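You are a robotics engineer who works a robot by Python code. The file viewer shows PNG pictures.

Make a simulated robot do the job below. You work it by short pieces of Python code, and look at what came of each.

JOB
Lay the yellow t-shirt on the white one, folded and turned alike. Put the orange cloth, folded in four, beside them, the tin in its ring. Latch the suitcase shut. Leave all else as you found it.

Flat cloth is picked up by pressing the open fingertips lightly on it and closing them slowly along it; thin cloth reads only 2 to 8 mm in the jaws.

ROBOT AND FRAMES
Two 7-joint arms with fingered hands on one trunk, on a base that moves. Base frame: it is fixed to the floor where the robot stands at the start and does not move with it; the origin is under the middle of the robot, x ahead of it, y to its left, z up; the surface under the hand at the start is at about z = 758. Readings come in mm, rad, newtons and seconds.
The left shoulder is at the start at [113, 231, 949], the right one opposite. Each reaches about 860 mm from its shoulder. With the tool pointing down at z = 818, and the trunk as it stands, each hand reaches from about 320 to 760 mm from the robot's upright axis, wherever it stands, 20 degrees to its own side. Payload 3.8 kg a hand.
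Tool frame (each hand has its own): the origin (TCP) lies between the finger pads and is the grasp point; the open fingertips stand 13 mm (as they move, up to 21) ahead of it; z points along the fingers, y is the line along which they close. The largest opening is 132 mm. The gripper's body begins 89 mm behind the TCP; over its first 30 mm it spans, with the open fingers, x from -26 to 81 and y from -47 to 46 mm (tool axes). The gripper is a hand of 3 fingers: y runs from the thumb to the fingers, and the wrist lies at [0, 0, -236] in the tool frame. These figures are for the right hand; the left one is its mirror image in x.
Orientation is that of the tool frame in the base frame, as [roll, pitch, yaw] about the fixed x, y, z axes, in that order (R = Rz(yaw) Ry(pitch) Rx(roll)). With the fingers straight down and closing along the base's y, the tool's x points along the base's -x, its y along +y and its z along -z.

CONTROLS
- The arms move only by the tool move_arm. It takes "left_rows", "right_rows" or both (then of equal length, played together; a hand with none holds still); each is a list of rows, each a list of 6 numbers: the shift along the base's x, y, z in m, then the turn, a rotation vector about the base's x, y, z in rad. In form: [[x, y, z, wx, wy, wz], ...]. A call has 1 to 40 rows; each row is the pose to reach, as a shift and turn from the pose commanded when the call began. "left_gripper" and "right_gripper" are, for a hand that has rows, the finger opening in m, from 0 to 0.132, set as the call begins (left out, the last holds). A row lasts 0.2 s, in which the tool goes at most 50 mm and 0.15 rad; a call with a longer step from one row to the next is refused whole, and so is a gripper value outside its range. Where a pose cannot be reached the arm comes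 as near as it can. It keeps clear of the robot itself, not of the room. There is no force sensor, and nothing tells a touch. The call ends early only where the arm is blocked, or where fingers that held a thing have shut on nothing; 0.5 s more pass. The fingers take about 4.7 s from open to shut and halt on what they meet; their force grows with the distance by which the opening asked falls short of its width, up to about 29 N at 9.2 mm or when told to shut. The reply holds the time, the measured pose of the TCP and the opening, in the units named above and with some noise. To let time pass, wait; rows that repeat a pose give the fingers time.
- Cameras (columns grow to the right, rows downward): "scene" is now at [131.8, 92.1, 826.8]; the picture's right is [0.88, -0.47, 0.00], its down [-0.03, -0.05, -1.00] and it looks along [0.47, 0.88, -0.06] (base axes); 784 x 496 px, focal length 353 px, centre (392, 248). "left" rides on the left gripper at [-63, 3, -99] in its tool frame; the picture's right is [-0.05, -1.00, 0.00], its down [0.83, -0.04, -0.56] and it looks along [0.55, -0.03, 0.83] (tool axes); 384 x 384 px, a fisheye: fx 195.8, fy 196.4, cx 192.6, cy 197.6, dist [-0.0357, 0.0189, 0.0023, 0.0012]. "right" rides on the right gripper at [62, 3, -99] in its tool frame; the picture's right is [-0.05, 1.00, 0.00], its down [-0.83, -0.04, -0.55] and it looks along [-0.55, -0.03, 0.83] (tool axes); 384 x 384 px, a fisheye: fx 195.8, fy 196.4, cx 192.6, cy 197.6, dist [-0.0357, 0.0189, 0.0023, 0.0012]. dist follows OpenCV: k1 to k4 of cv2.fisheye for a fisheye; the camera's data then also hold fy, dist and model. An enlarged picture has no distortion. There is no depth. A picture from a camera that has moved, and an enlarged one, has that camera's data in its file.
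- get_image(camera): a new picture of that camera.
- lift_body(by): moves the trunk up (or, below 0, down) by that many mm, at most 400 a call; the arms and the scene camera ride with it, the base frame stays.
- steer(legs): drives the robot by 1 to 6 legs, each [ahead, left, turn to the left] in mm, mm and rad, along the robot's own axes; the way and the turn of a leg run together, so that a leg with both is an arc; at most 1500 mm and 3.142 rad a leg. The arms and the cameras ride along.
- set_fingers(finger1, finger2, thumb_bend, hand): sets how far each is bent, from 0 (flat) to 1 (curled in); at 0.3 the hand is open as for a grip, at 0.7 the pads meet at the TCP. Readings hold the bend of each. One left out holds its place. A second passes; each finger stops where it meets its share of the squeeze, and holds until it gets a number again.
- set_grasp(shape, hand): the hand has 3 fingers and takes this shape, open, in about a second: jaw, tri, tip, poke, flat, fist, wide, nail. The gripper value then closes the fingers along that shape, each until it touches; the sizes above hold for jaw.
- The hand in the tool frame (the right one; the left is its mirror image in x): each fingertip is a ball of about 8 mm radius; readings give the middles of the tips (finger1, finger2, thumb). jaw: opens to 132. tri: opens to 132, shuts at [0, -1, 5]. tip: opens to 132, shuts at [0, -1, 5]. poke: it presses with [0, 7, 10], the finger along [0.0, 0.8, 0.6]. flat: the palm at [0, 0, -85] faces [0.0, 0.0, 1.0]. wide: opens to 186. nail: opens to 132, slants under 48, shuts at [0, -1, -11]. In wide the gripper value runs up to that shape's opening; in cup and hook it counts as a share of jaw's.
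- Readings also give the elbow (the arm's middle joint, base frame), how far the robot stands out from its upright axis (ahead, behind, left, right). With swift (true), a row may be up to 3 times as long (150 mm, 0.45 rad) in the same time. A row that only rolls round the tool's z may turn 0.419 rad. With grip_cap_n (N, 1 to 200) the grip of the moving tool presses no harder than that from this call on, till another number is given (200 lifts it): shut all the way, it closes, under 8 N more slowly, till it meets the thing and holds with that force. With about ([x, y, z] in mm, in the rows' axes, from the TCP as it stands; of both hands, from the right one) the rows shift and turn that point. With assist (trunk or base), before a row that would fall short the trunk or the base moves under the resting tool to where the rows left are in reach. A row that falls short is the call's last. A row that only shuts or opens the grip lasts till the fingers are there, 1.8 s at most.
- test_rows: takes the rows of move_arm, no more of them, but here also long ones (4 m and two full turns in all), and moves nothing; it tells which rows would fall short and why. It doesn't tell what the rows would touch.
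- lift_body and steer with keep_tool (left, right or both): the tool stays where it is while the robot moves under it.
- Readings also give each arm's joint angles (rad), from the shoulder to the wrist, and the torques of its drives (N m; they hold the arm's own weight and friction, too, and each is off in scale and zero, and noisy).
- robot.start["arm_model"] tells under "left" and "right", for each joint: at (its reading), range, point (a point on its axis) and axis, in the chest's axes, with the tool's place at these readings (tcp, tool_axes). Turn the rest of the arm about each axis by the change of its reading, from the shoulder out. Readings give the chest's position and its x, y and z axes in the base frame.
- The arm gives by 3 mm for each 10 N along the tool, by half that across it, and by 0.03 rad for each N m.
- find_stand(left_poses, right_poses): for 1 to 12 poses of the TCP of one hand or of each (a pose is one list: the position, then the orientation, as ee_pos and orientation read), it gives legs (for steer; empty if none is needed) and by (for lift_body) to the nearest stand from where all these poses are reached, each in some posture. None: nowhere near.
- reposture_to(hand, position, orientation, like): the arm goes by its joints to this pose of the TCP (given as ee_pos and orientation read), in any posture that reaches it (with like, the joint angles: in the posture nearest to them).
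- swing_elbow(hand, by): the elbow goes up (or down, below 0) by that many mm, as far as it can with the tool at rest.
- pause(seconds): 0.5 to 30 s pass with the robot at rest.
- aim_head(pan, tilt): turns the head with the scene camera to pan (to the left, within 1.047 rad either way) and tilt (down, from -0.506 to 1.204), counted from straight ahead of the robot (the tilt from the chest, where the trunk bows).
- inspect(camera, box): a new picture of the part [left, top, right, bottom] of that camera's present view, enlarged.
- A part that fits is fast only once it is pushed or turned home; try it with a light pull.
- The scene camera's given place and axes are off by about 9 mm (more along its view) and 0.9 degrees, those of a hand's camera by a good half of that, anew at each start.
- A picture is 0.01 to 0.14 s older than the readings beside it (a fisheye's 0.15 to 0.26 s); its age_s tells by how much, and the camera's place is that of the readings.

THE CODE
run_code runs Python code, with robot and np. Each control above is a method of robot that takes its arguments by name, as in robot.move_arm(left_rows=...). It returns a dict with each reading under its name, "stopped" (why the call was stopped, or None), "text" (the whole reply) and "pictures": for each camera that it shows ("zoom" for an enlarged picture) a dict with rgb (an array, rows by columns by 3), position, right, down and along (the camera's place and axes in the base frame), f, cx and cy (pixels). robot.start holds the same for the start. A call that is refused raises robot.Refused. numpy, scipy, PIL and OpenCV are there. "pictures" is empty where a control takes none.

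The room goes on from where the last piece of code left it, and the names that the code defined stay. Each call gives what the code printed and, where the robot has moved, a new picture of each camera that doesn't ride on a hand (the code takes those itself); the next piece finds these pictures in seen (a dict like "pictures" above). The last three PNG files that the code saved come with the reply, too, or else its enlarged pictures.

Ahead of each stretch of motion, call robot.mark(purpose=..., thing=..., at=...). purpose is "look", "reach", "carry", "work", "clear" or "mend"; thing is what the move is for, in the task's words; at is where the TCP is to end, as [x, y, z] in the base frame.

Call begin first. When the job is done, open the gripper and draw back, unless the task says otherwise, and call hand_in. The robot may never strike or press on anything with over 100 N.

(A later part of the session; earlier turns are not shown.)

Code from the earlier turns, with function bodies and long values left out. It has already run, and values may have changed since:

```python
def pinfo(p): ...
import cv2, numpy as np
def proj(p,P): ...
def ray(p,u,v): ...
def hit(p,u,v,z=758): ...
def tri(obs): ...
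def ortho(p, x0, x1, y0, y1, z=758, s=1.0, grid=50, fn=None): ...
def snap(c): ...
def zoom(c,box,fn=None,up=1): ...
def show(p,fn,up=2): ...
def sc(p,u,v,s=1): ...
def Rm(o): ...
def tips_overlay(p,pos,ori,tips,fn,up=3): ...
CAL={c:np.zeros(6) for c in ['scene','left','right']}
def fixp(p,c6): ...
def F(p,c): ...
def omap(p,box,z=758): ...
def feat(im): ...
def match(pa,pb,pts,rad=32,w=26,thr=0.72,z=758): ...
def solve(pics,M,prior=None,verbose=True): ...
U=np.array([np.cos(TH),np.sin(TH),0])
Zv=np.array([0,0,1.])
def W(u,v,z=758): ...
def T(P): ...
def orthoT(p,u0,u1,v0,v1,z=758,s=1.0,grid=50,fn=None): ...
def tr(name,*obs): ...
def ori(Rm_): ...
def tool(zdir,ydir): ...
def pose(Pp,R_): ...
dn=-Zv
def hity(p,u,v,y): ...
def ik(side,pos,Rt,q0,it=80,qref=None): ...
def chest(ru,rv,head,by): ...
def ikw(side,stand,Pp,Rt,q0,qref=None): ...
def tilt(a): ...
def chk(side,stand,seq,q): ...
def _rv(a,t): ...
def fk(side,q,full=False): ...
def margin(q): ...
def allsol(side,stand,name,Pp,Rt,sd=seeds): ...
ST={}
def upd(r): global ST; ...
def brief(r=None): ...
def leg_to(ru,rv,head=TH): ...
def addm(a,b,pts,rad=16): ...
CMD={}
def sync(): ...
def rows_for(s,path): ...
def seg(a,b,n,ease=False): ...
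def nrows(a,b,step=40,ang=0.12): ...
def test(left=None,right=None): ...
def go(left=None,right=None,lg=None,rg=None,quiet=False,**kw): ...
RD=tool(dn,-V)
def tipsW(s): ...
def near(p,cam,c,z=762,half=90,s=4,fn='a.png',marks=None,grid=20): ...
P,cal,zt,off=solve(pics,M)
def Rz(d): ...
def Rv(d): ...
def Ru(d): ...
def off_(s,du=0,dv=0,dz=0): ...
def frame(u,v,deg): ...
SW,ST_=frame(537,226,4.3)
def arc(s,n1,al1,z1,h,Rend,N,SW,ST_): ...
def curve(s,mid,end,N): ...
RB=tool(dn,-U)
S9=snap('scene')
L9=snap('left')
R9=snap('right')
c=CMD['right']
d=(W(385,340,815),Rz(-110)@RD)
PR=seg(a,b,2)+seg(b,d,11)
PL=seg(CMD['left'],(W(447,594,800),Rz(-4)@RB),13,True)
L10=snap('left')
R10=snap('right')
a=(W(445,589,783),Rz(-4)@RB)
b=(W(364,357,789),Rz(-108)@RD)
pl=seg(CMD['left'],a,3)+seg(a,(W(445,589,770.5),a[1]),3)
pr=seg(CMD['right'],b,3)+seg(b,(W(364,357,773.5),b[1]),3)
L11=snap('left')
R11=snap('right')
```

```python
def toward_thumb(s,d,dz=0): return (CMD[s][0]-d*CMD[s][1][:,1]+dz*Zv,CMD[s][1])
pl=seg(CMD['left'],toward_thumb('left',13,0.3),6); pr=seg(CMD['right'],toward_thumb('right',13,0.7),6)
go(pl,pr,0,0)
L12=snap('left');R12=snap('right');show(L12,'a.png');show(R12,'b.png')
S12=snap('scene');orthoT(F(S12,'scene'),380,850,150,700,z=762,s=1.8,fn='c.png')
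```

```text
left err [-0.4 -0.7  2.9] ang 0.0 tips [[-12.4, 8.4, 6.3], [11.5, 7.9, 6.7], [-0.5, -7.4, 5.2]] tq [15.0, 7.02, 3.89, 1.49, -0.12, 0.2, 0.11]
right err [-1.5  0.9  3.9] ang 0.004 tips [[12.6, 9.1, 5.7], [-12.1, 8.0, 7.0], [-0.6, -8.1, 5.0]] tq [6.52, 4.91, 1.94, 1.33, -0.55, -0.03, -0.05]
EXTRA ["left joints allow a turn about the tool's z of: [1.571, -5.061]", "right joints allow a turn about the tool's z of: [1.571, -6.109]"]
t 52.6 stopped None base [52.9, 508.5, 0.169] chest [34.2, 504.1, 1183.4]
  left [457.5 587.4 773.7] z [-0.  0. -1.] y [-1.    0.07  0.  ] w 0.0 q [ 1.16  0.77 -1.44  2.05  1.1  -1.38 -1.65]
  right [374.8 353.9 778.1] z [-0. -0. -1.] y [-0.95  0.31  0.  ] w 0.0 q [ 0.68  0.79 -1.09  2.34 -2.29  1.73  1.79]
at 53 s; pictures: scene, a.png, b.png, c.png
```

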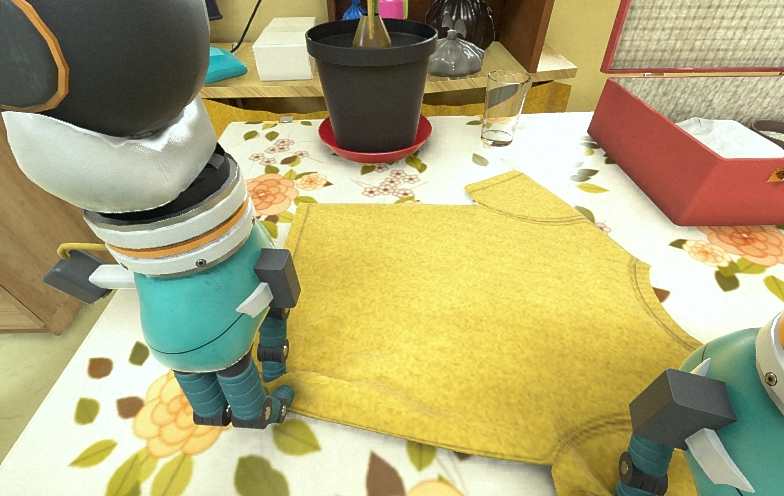

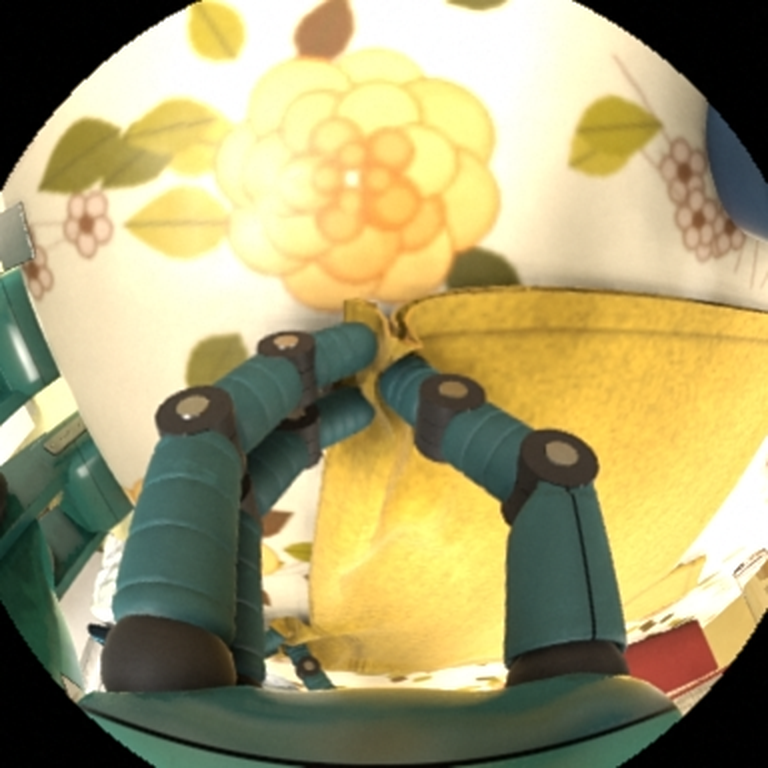

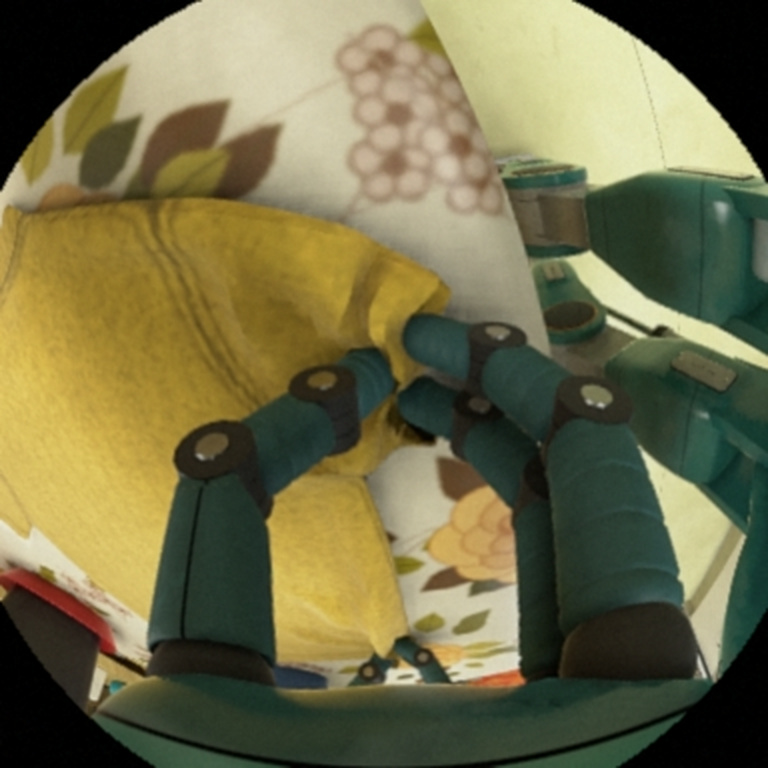

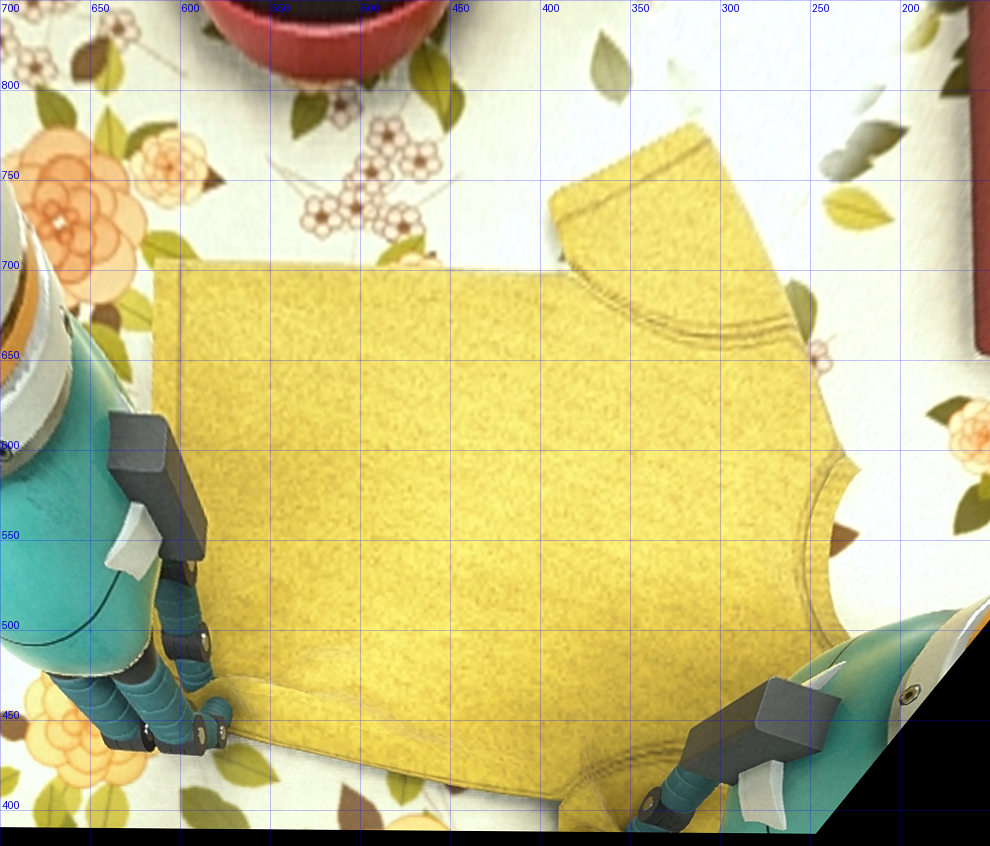

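```python
SW,ST_=frame(543,226,2.2)
print(ST_(CMD['left'][0]),ST_(CMD['right'][0]))
PL=arc('left',-66,356,786,14,Rz(-2)@Rv(-35)@RB,18,SW,ST_); PR=arc('right',-4,120,794,66,Rz(-2)@Rv(-35)@Rz(-76)@RD,18,SW,ST_)
test(PL,PR)
robot.mark(purpose="work",thing="yellow t-shirt",at=PR[-1][0].tolist())
go(PL,PR)
S13=snap('scene')
orthoT(F(S13,'scene'),380,850,150,700,z=766,s=1.8,fn='a.png')
Zs=zoom('scene',[180,270,440,440],'b.png');Zs=zoom('scene',[490,235,760,430],'c.png')
```

```text
[-98.9 358.6 770.8] [-171.4  120.5  774.2]
every row is in reach
left fingertips at the last pose, as now bent (base frame): [[370.0, 671.0, 785.0], [374.0, 647.0, 785.0], [386.0, 661.0, 777.0]]
right fingertips at the last pose, as now bent (base frame): [[469.0, 420.0, 792.0], [461.0, 443.0, 794.0], [478.0, 437.0, 785.0]]
left err [ 0.5  0.2 -0.2] ang 0.005 tips [[-12.3, 5.5, 5.9], [11.9, 6.5, 5.4], [-0.5, -6.0, 3.6]] tq [21.57, 6.48, 5.39, 1.95, 0.32, -0.01, 0.15]
right err [-0.1  0.4 -0.2] ang 0.002 tips [[12.2, 5.6, 3.7], [-11.8, 5.9, 7.8], [0.0, -4.8, 5.2]] tq [15.39, 4.83, 4.35, 1.72, 0.27, 0.26, -0.01]
EXTRA ["left joints allow a turn about the tool's z of: [0.698, -5.585]", "right joints allow a turn about the tool's z of: [2.443, -3.491]"]
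t 56.7 stopped None base [53.0, 508.5, 0.169] chest [36.0, 504.2, 1183.2]
  left [491.3 584.5 785.8] z [-0.57  0.02 -0.82] y [-0.82  0.03  0.57] w 0.0 q [ 1.22  0.55 -1.34  1.3   1.76 -1.65 -2.21]
  right [543.5 346.5 793.8] z [-0.57  0.02 -0.82] y [-0.8  -0.21  0.56] w 0.0 q [ 1.21  0.56 -1.22  1.08 -1.44  1.76  0.53]
at 57 s; pictures: scene, a.png, b.png, c.png
```

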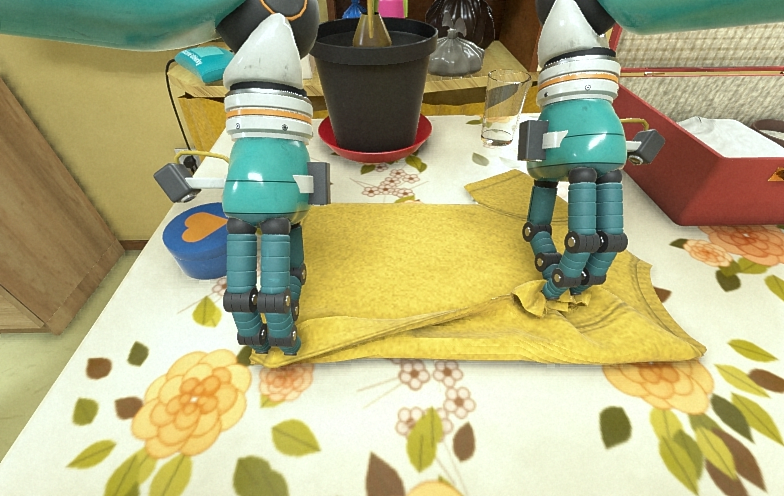

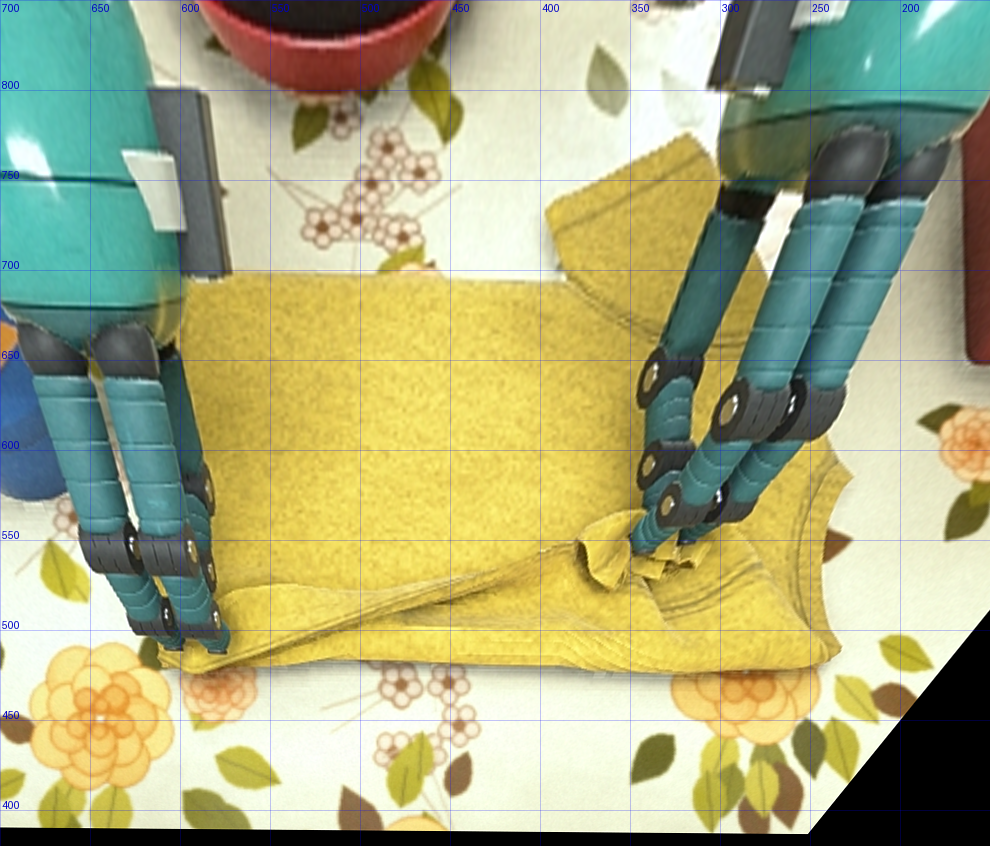

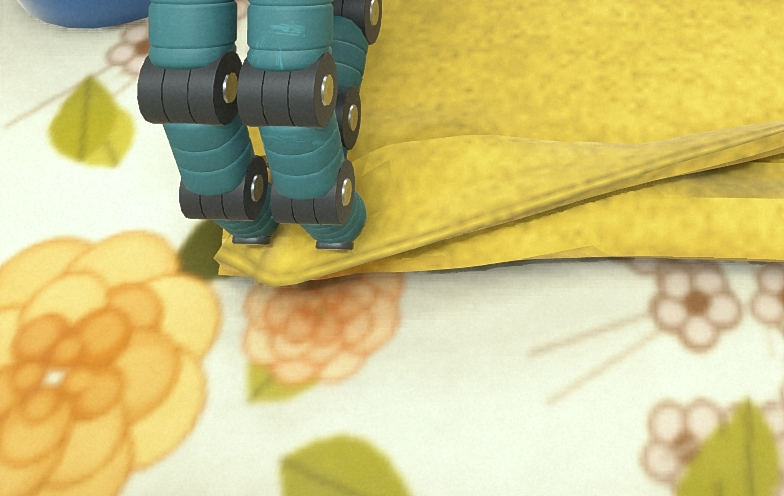

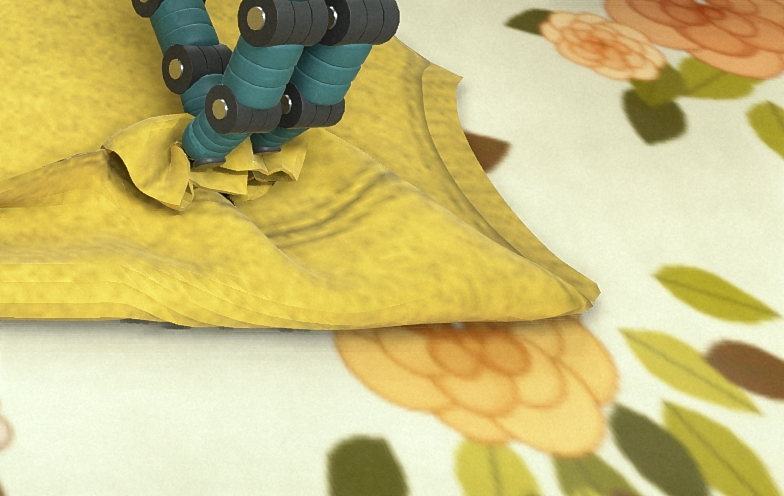

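```python
robot.mark(purpose="work",thing="yellow t-shirt",at=W(580,584,783).tolist())
def byfinger(R_,u,v,zbot,yy=23):  # pose whose finger tips (middle of both) stand at u,v with their underside at zbot
    return (W(u,v,zbot+8)-R_@np.array([0,yy,5.]),R_)
def run(start,poses,ns):
    out=[];a=start
    for b,n in zip(poses,ns): out+=seg(a,b,n);a=b
    return out
L1_=byfinger(Rz(-2)@Rv(-25)@RB,484,584,777,21); L2_=byfinger(Rz(-2)@Rv(8)@RB,492,584,767); L3_=byfinger(Rz(-2)@Rv(8)@RB,552,583,766); L4_=byfinger(Rz(-2)@RB,600,583,830)
R1_=byfinger(Rz(-2)@Rv(-25)@Rz(-76)@RD,536,345,785,21); R2_=byfinger(Rv(8)@Rz(-72)@RD,543,346,774); R3_=byfinger(Rv(8)@Rz(-72)@RD,596,362,770); R4_=byfinger(Rz(-65)@RD,640,355,840)
PL=run(CMD['left'],[L1_,L2_,L3_,L4_],[5,5,7,4]);PR=run(CMD['right'],[R1_,R2_,R3_,R4_],[5,5,7,4])
test(PL,PR)
go(PL,PR,30,30)
S14=snap('scene')
orthoT(F(S14,'scene'),380,850,150,700,z=766,s=1.8,fn='a.png')
Zs=zoom('scene',[200,250,460,420],'b.png');Zs=zoom('scene',[470,220,740,410],'c.png')
```

```text
every row is in reach
left fingertips at the last pose, as now bent (base frame): [[505.0, 693.0, 838.0], [507.0, 669.0, 837.0], [519.0, 682.0, 839.0]]
right fingertips at the last pose, as now bent (base frame): [[590.0, 461.0, 849.0], [576.0, 480.0, 846.0], [591.0, 477.0, 849.0]]
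left err [ 0.1 -0.9  0.1] ang 0.002 tips [[-12.1, 22.8, 4.7], [11.6, 23.9, 5.2], [-0.4, -24.9, 4.2]] tq [23.29, 8.67, 6.5, 1.8, 0.07, 0.14, 0.1]
right err [-0.5  0.1  0.2] ang 0.006 tips [[11.0, 23.0, 5.0], [-12.5, 22.8, 4.8], [-0.5, -23.6, 4.4]] tq [16.36, 4.45, 5.59, 1.53, -0.11, 0.02, -0.03]
EXTRA ["left joints allow a turn about the tool's z of: [0.873, -5.411]", "right joints allow a turn about the tool's z of: [2.793, -3.491]"]
t 61.4 stopped None base [52.9, 508.5, 0.169] chest [36.2, 504.0, 1183.1]
  left [623.1 581.3 843.1] z [-0.  0. -1.] y [-1.    0.04  0.  ] w 29.7 q [ 1.38  0.68 -1.32  1.5   1.4  -1.41 -2.07]
  right [660.4 364.9 853.2] z [-0.    0.01 -1.  ] y [-0.91 -0.42 -0.  ] w 30.2 q [ 1.34  0.68 -1.21  1.36 -1.76  1.47  0.49]
at 62 s; pictures: scene, a.png, b.png, c.png
```

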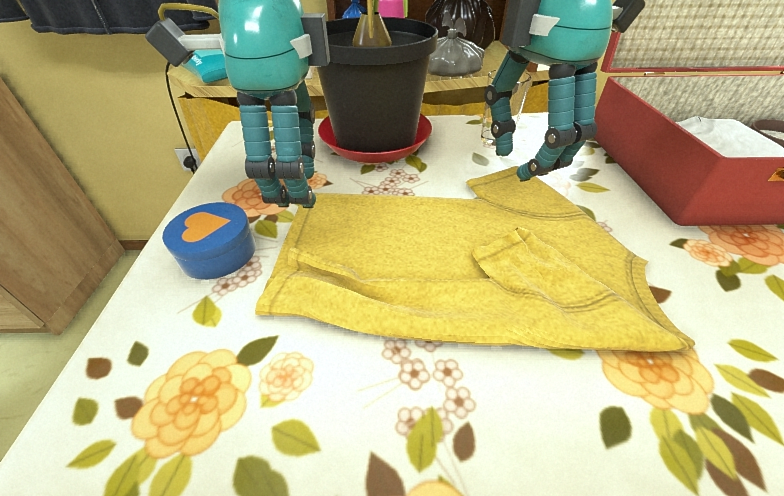

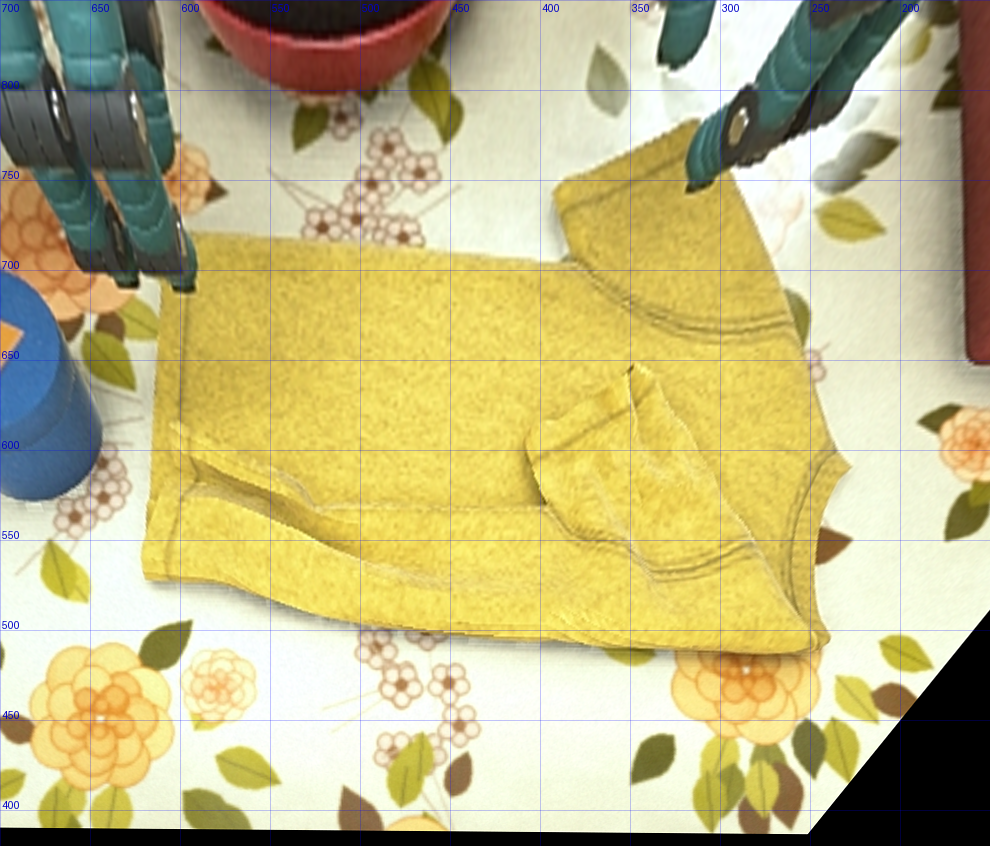

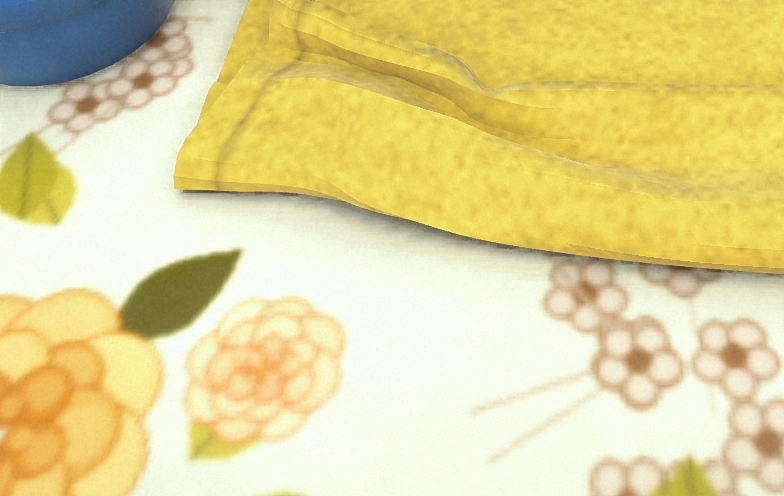

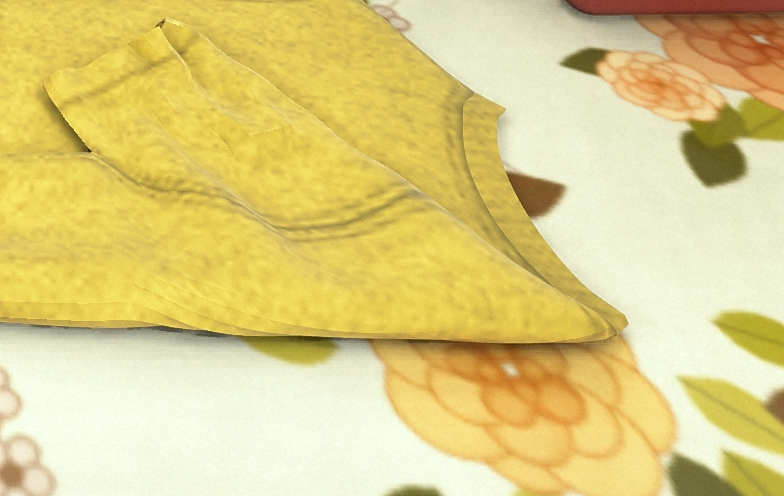

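```python
def pose_from(th,fi):
    y=(fi-th)/np.linalg.norm(fi-th); z=dn-y*(dn@y); z/=np.linalg.norm(z)
    return ((th+fi)/2-4.7*z,np.stack([np.cross(y,z),y,z],1)), np.linalg.norm(fi-th)-17
ZC={'left':773-4.7,'right':776.3-4.7}   # told height of tip centres resting on one layer
thL,fiL=W(625,567,ZC['left']),W(570,570,ZC['left']+3.2)
thR,fiR=W(592,274,ZC['right']),W(535,328,ZC['right']+3.2)
pL,oL=pose_from(thL,fiL);pR,oR=pose_from(thR,fiR);print(oL,oR)
def up_(p,dz): return (p[0]+dz*Zv,p[1])
PL=run(CMD['left'],[up_(pL,22),up_(pL,0)],[10,4]);PR=run(CMD['right'],[up_(pR,25),up_(pR,0)],[10,4])
test(PL,PR)
robot.mark(purpose="mend",thing="yellow t-shirt",at=pL[0].tolist())
go(PL,PR,oL,oR)
L15=snap('left');R15=snap('right');show(L15,'a.png');show(R15,'b.png')
```

```text
38.17463185196618 61.58269529610189
every row is in reach
left fingertips at the last pose, as now bent (base frame): [[466.0, 673.0, 771.0], [469.0, 649.0, 771.0], [514.0, 667.0, 769.0]]
right fingertips at the last pose, as now bent (base frame): [[477.0, 397.0, 774.0], [490.0, 417.0, 774.0], [523.0, 381.0, 773.0]]
left err [-0.   0.3  0.4] ang 0.005 tips [[-11.7, 26.7, 4.9], [13.2, 27.6, 5.3], [-0.4, -27.9, 4.4]] tq [21.46, 7.25, 5.57, 1.79, 0.02, 0.24, 0.08]
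right err [0.2 0.4 0.6] ang 0.003 tips [[11.4, 37.9, 4.8], [-11.8, 38.2, 5.7], [0.2, -39.0, 4.0]] tq [12.28, 5.67, 5.23, 2.21, -0.04, -0.06, -0.09]
EXTRA ["left joints allow a turn about the tool's z of: [0.873, -5.934]", "right joints allow a turn about the tool's z of: [1.571, -4.712]"]
t 64.8 stopped None base [53.0, 508.5, 0.169] chest [36.1, 504.1, 1183.1]
  left [597.7 568.7 775. ] z [-0.06 -0.   -1.  ] y [-1.    0.05  0.06] w 37.2 q [ 1.3   0.59 -1.39  1.43  1.37 -1.33 -2.08]
  right [563.9 301.3 778.5] z [-0.03  0.03 -1.  ] y [-0.73  0.69  0.04] w 60.5 q [ 1.03  0.89 -1.15  1.73 -1.91  1.4   1.78]
at 65 s; pictures: scene, a.png, b.png
```

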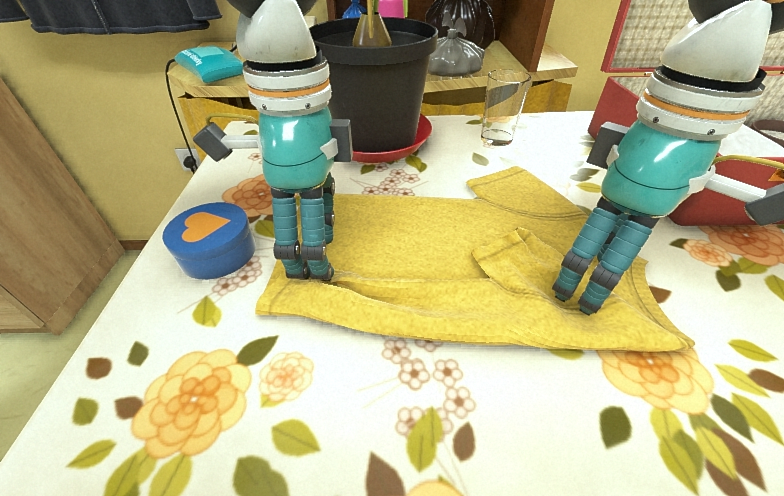

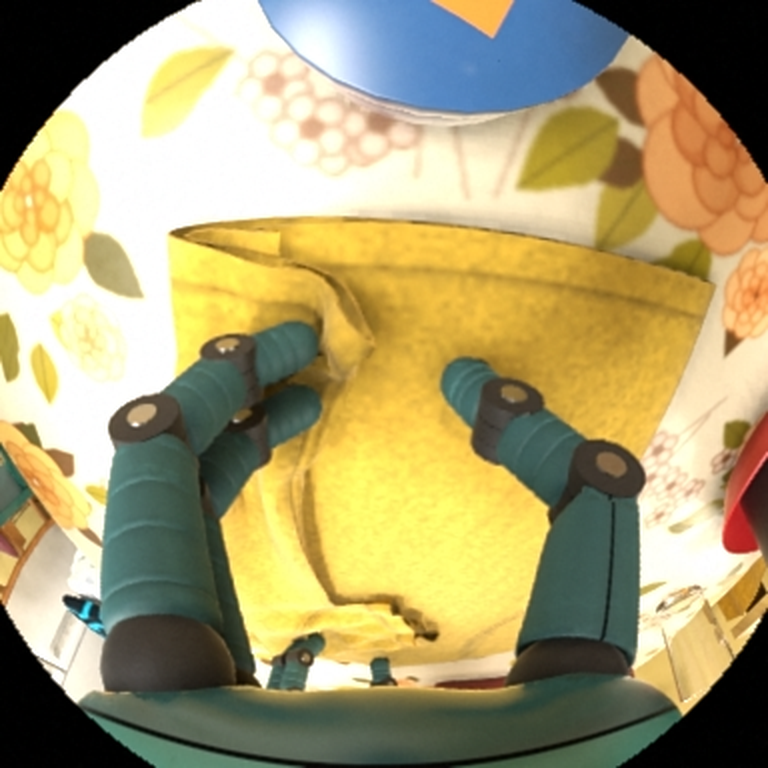

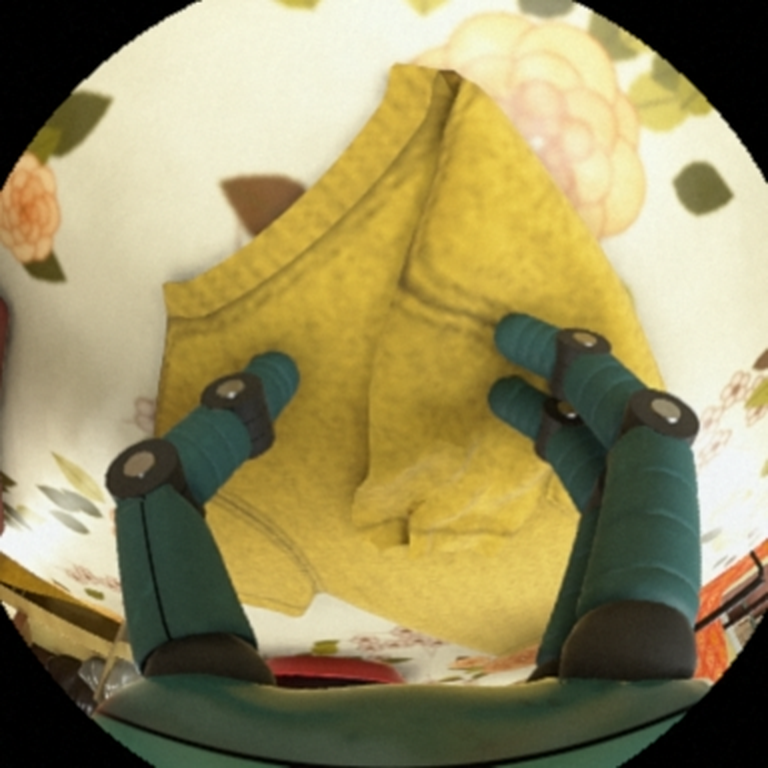

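```python
dzL=dzR=-1.6
def slide(th,fi0,fi1,dz,N):
    out=[]
    for i in range(1,N+1):
        p,o=pose_from(th+dz*Zv,fi0+(fi1-fi0)*i/N+dz*Zv); out.append(p)
    return out,o
go([up_(pL,dzL)],[up_(pR,dzR)])
fiL1=fiL+W(-32,1,-0.5); fiR1=fiR+W(-28,4,-0.5)
PL,oL=slide(thL,fiL,fiL1,dzL,5);PR,oR=slide(thR,fiR,fiR1,dzR,5);print(oL,oR)
go(PL,PR,oL,oR)
S16=snap('scene');orthoT(F(S16,'scene'),380,850,150,700,z=766,s=1.8,fn='c.png')
L16=snap('left');R16=snap('right');show(L16,'a.png');show(R16,'b.png')
```

```text
left err [-0.1  0.2  1. ] ang 0.005 tips [[-11.7, 26.7, 4.9], [13.2, 27.6, 5.3], [-0.4, -27.9, 4.4]] tq [20.75, 6.02, 5.17, 1.61, -0.02, 0.25, 0.09]
right err [0.2 0.4 0.8] ang 0.003 tips [[11.4, 37.9, 4.8], [-11.8, 38.2, 5.7], [0.2, -39.0, 4.0]] tq [11.81, 4.84, 4.66, 1.8, 0.04, 0.02, -0.09]
EXTRA ["left joints allow a turn about the tool's z of: [0.873, -5.934]", "right joints allow a turn about the tool's z of: [1.745, -4.712]"]
t 65.3 stopped None base [53.0, 508.5, 0.169] chest [35.9, 504.1, 1183.1]
  left [597.6 568.7 774. ] z [-0.06 -0.   -1.  ] y [-1.    0.05  0.06] w 37.2 q [ 1.3   0.59 -1.39  1.42  1.37 -1.33 -2.09]
  right [563.9 301.3 777.1] z [-0.03  0.03 -1.  ] y [-0.73  0.69  0.04] w 60.5 q [ 1.03  0.89 -1.16  1.73 -1.91  1.39  1.78]
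70.13374776744084 85.93828248032891
left err [-0.5 -0.1  0.9] ang 0.006 tips [[-11.6, 29.3, 5.0], [11.4, 28.8, 3.9], [0.9, -22.2, 1.3]] tq [20.59, 7.69, 5.09, 1.07, -0.32, 0.14, 0.16]
right err [-0.6  0.5  0.9] ang 0.002 tips [[12.4, 36.6, 4.8], [-11.9, 36.6, 4.5], [-0.3, -24.3, 2.0]] tq [11.81, 5.51, 4.74, 1.08, -0.33, 0.24, -0.13]
EXTRA ["left joints allow a turn about the tool's z of: [1.047, -5.585]", "right joints allow a turn about the tool's z of: [1.396, -4.712]"]
t 66.7 stopped None base [52.9, 508.5, 0.169] chest [35.8, 504.2, 1183.0]
  left [581.1 568.9 773.6] z [-0.04 -0.   -1.  ] y [-1.    0.05  0.04] w 42.3 q [ 1.28  0.62 -1.4   1.53  1.33 -1.32 -2.  ]
  right [549.  303.5 776.9] z [-0.02  0.01 -1.  ] y [-0.83  0.56  0.03] w 49.3 q [ 1.03  0.9  -1.18  1.79 -1.93  1.4   1.68]
at 67 s; pictures: scene, c.png, a.png, b.png
```

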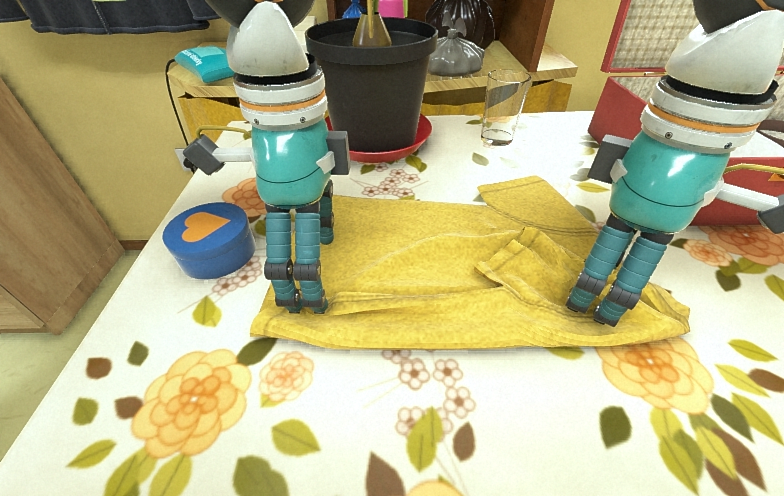

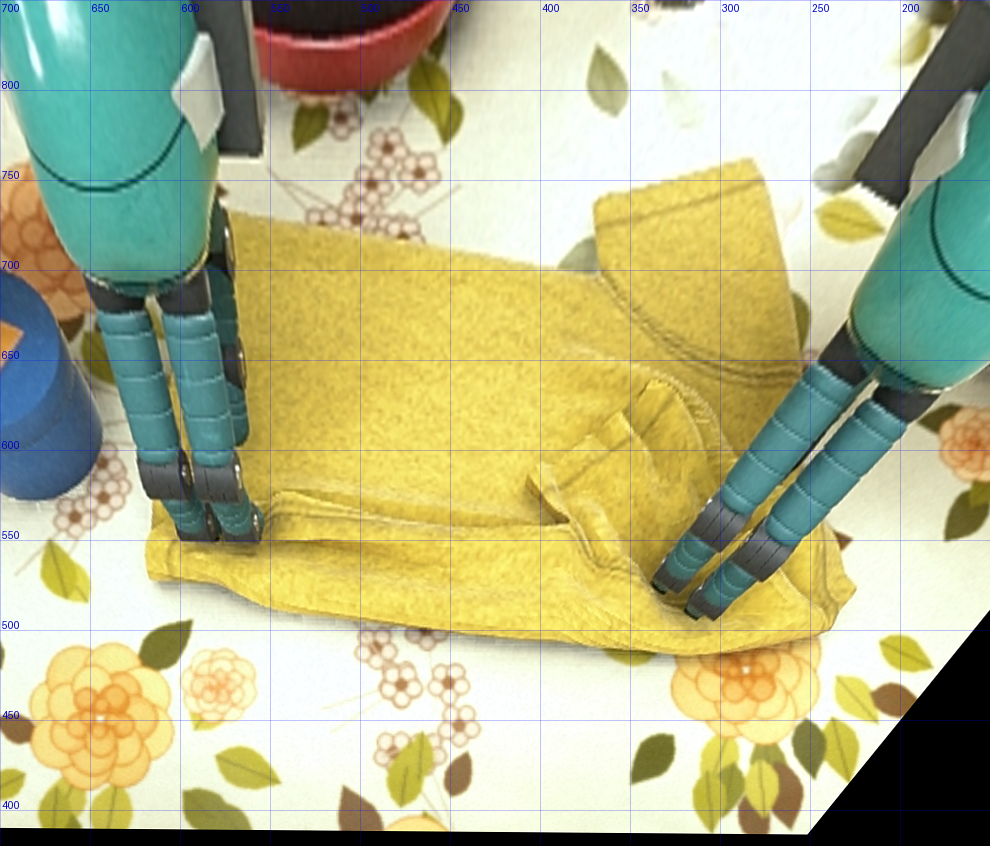

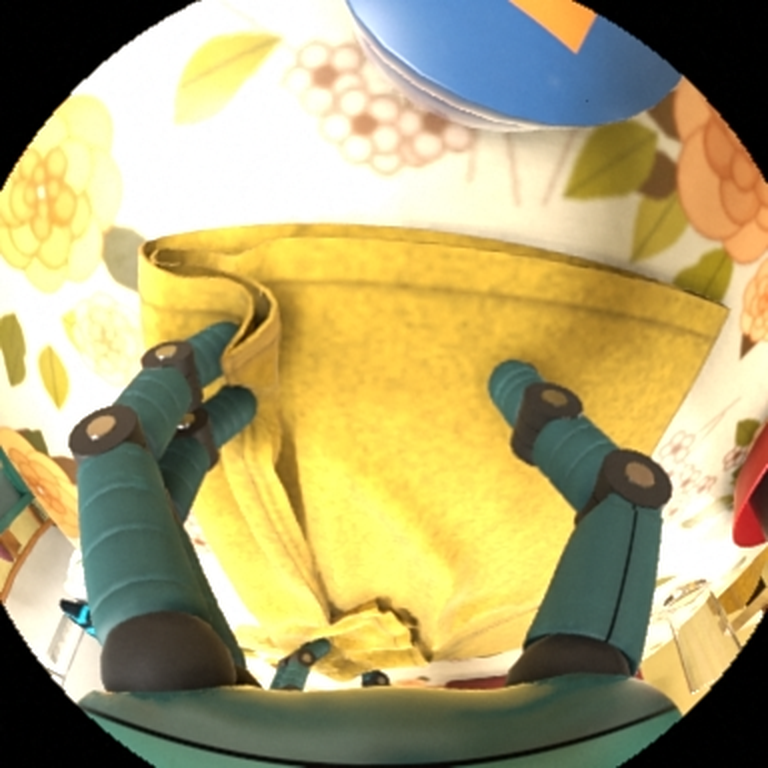

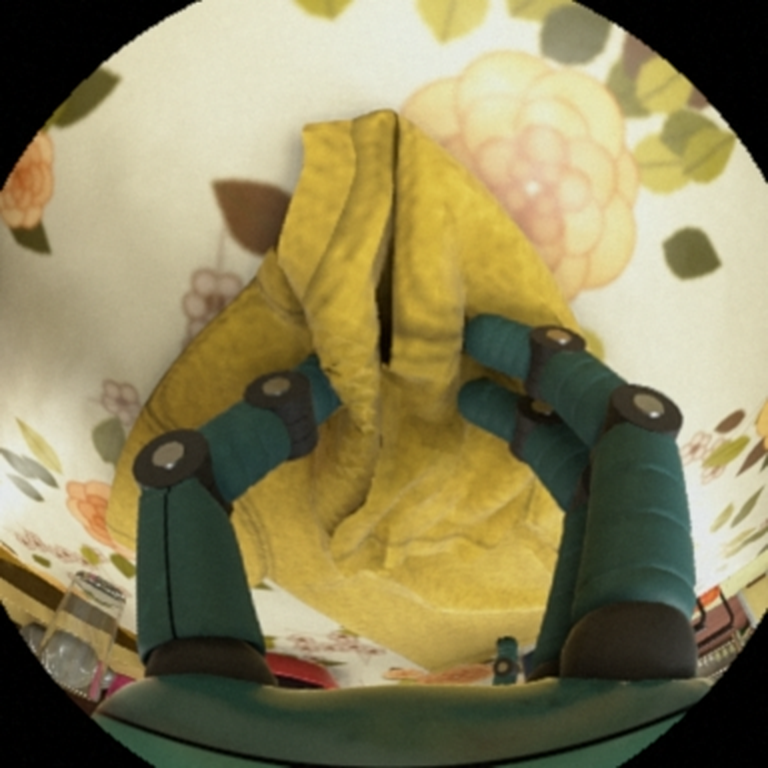

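```python
print(ST['text'])
r=upd(robot.pause(seconds=0.5));brief();print(r['left_fingertips'],r['right_fingertips'],r['left_bend'],r['right_bend'])
S17=snap('scene');orthoT(F(S17,'scene'),380,850,150,700,z=766,s=1.8,fn='c.png')
L17=snap('left');R17=snap('right');show(L17,'a.png');show(R17,'b.png')
```

```text
time: 66.7
left_ee_pos: [473.5, 661.2, 773.6]
left_orientation: [3.105, -0.003, -1.443]
left_grip_width: 42.3
left_shape: jaw
left_bend: [0.57, 0.58, 0.59]
left_fingertips: [[-11.6, 29.3, 5.0], [11.4, 28.8, 3.9], [0.9, -22.2, 1.3]]
left_joint angles: [1.281, 0.625, -1.4, 1.527, 1.328, -1.319, -2.004]
left_joint torques: [20.59, 7.69, 5.09, 1.07, -0.32, 0.14, 0.16]
left_elbow: [309.0, 891.0, 1095.0]
right_ee_pos: [488.0, 394.2, 776.9]
right_orientation: [3.115, -0.002, -1.995]
right_grip_width: 49.3
right_shape: jaw
right_bend: [0.52, 0.53, 0.57]
right_fingertips: [[12.4, 36.6, 4.8], [-11.9, 36.6, 4.5], [-0.3, -24.3, 2.0]]
right_joint angles: [1.031, 0.904, -1.182, 1.791, -1.929, 1.395, 1.677]
right_joint torques: [11.81, 5.51, 4.74, 1.08, -0.33, 0.24, -0.13]
right_elbow: [378.1, 124.1, 1075.8]
left joints allow a turn about the tool's z of: [1.047, -5.585]
right joints allow a turn about the tool's z of: [1.396, -4.712]
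trunk travel left (down, up): [-481.0, 1.0]
robot x, y, heading: [52.9, 508.5, 0.169]
stands out: [520.0, 280.0, 410.0, 500.0]
chest position: [35.8, 504.2, 1183.0]
chest axes: [[0.9779, 0.1676, -0.1251], [-0.1689, 0.9856, -0.0001], [0.1233, 0.0212, 0.9921]]
head pan, tilt: [0.002, 0.749]
t 68.0 stopped None base [52.9, 508.5, 0.169] chest [35.8, 504.1, 1183.0]
  left [581.  568.9 773.8] z [-0.04 -0.   -1.  ] y [-1.    0.05  0.04] w 73.1 q [ 1.28  0.62 -1.4   1.52  1.33 -1.32 -2.  ]
  right [549.4 303.  777.1] z [-0.03  0.02 -1.  ] y [-0.83  0.56  0.03] w 34.4 q [ 1.03  0.91 -1.18  1.79 -1.92  1.39  1.67]
[[-12.4, 45.0, 4.8], [12.5, 47.2, 5.4], [0.1, -44.6, 3.9]] [[11.8, 28.2, 5.3], [-11.8, 27.4, 5.2], [0.1, -21.2, 4.3]] [0.48, 0.47, 0.48] [0.58, 0.58, 0.61]
at 68 s; pictures: scene, c.png, a.png, b.png
```

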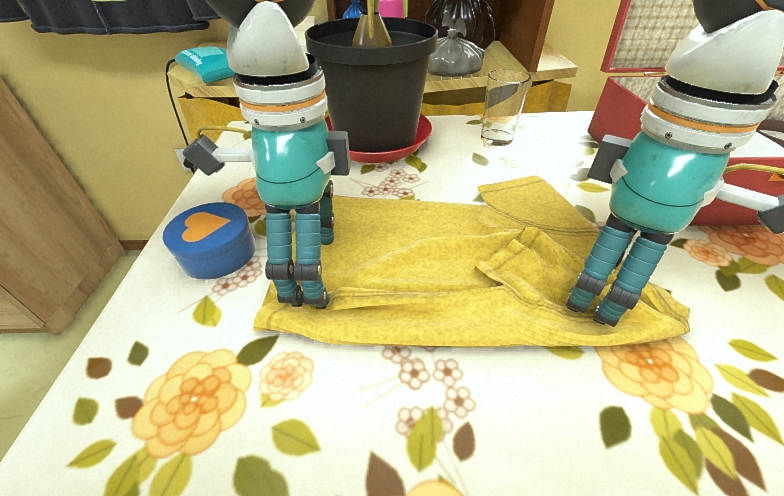

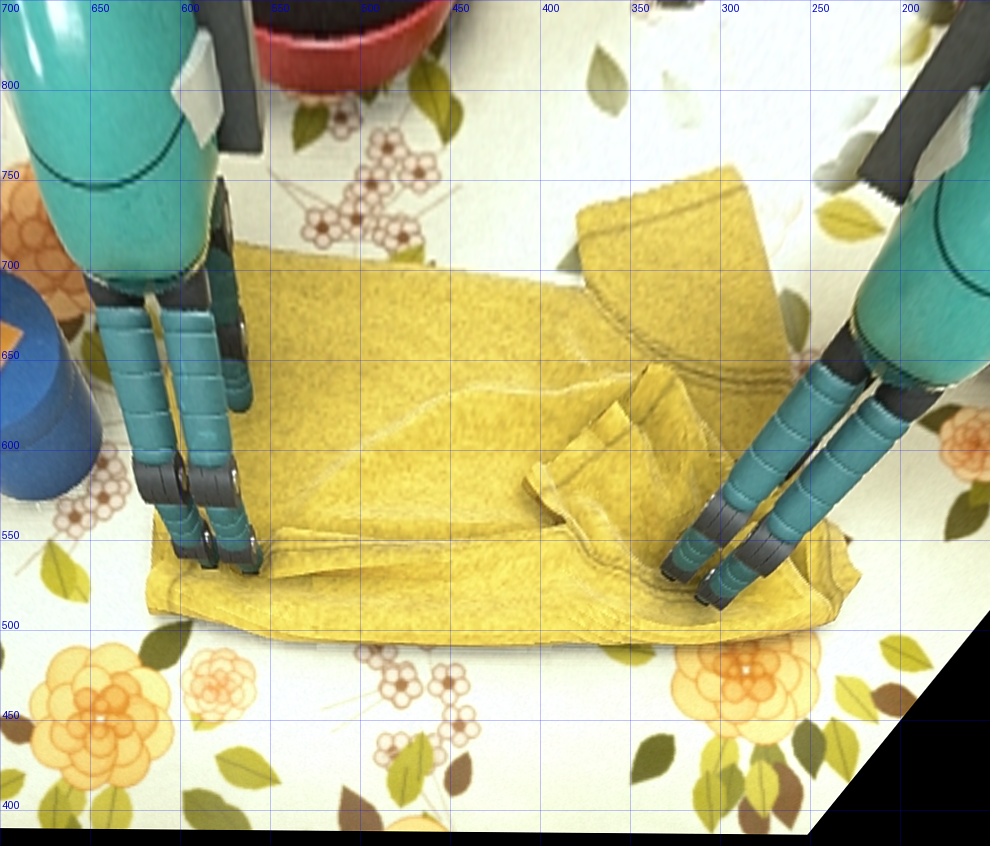

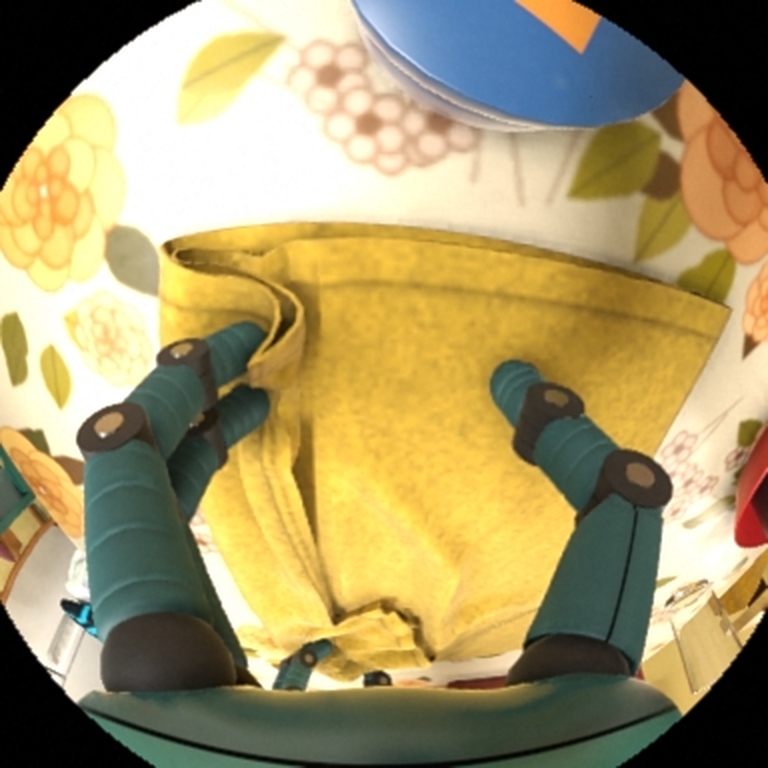

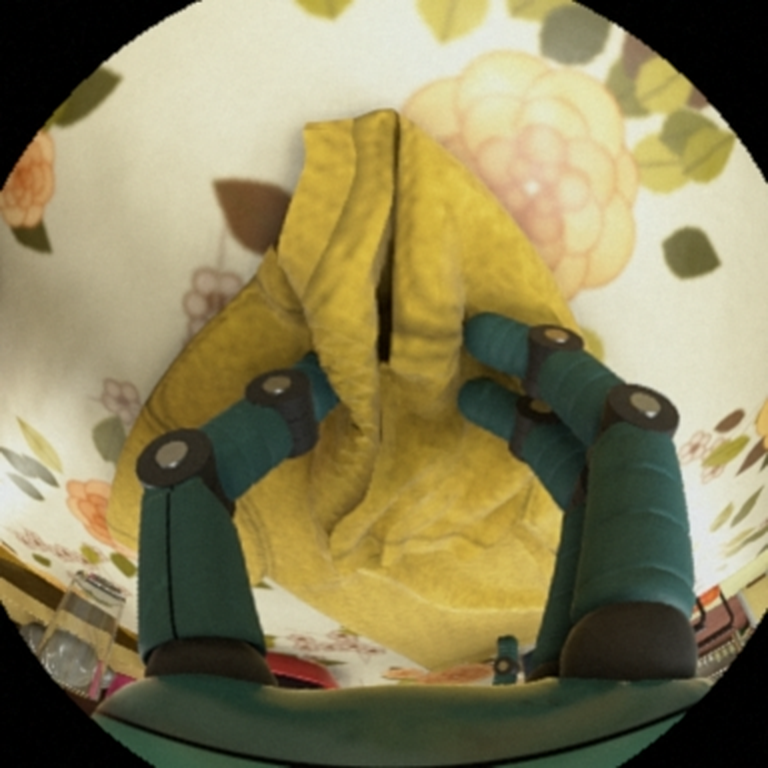

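```python
c=CMD['right']
go(None,seg(c,up_(c,1.5),2)+[up_(c,1.5)]*8,None,88)
S18=snap('scene');orthoT(F(S18,'scene'),380,850,150,700,z=766,s=1.8,fn='c.png')
R18=snap('right');show(R18,'b.png')
```

```text
right err [-0.5  0.3  0.4] ang 0.003 tips [[11.4, 38.6, 6.1], [-12.2, 39.3, 7.3], [-0.4, -34.9, 3.6]] tq [12.08, 5.72, 4.93, 1.92, -0.15, 0.1, -0.08]
EXTRA ["right joints allow a turn about the tool's z of: [1.396, -4.712]"]
t 71.2 stopped None base [52.9, 508.5, 0.169] chest [35.9, 504.1, 1183.0]
  left [581.5 569.  774. ] z [-0.04 -0.   -1.  ] y [-1.    0.05  0.04] w 70.6 q [ 1.28  0.62 -1.4   1.52  1.33 -1.32 -2.01]
  right [549.1 303.3 777.9] z [-0.02  0.01 -1.  ] y [-0.83  0.56  0.03] w 56.6 q [ 1.03  0.91 -1.18  1.79 -1.92  1.4   1.68]
at 71 s; pictures: scene, c.png, b.png
```

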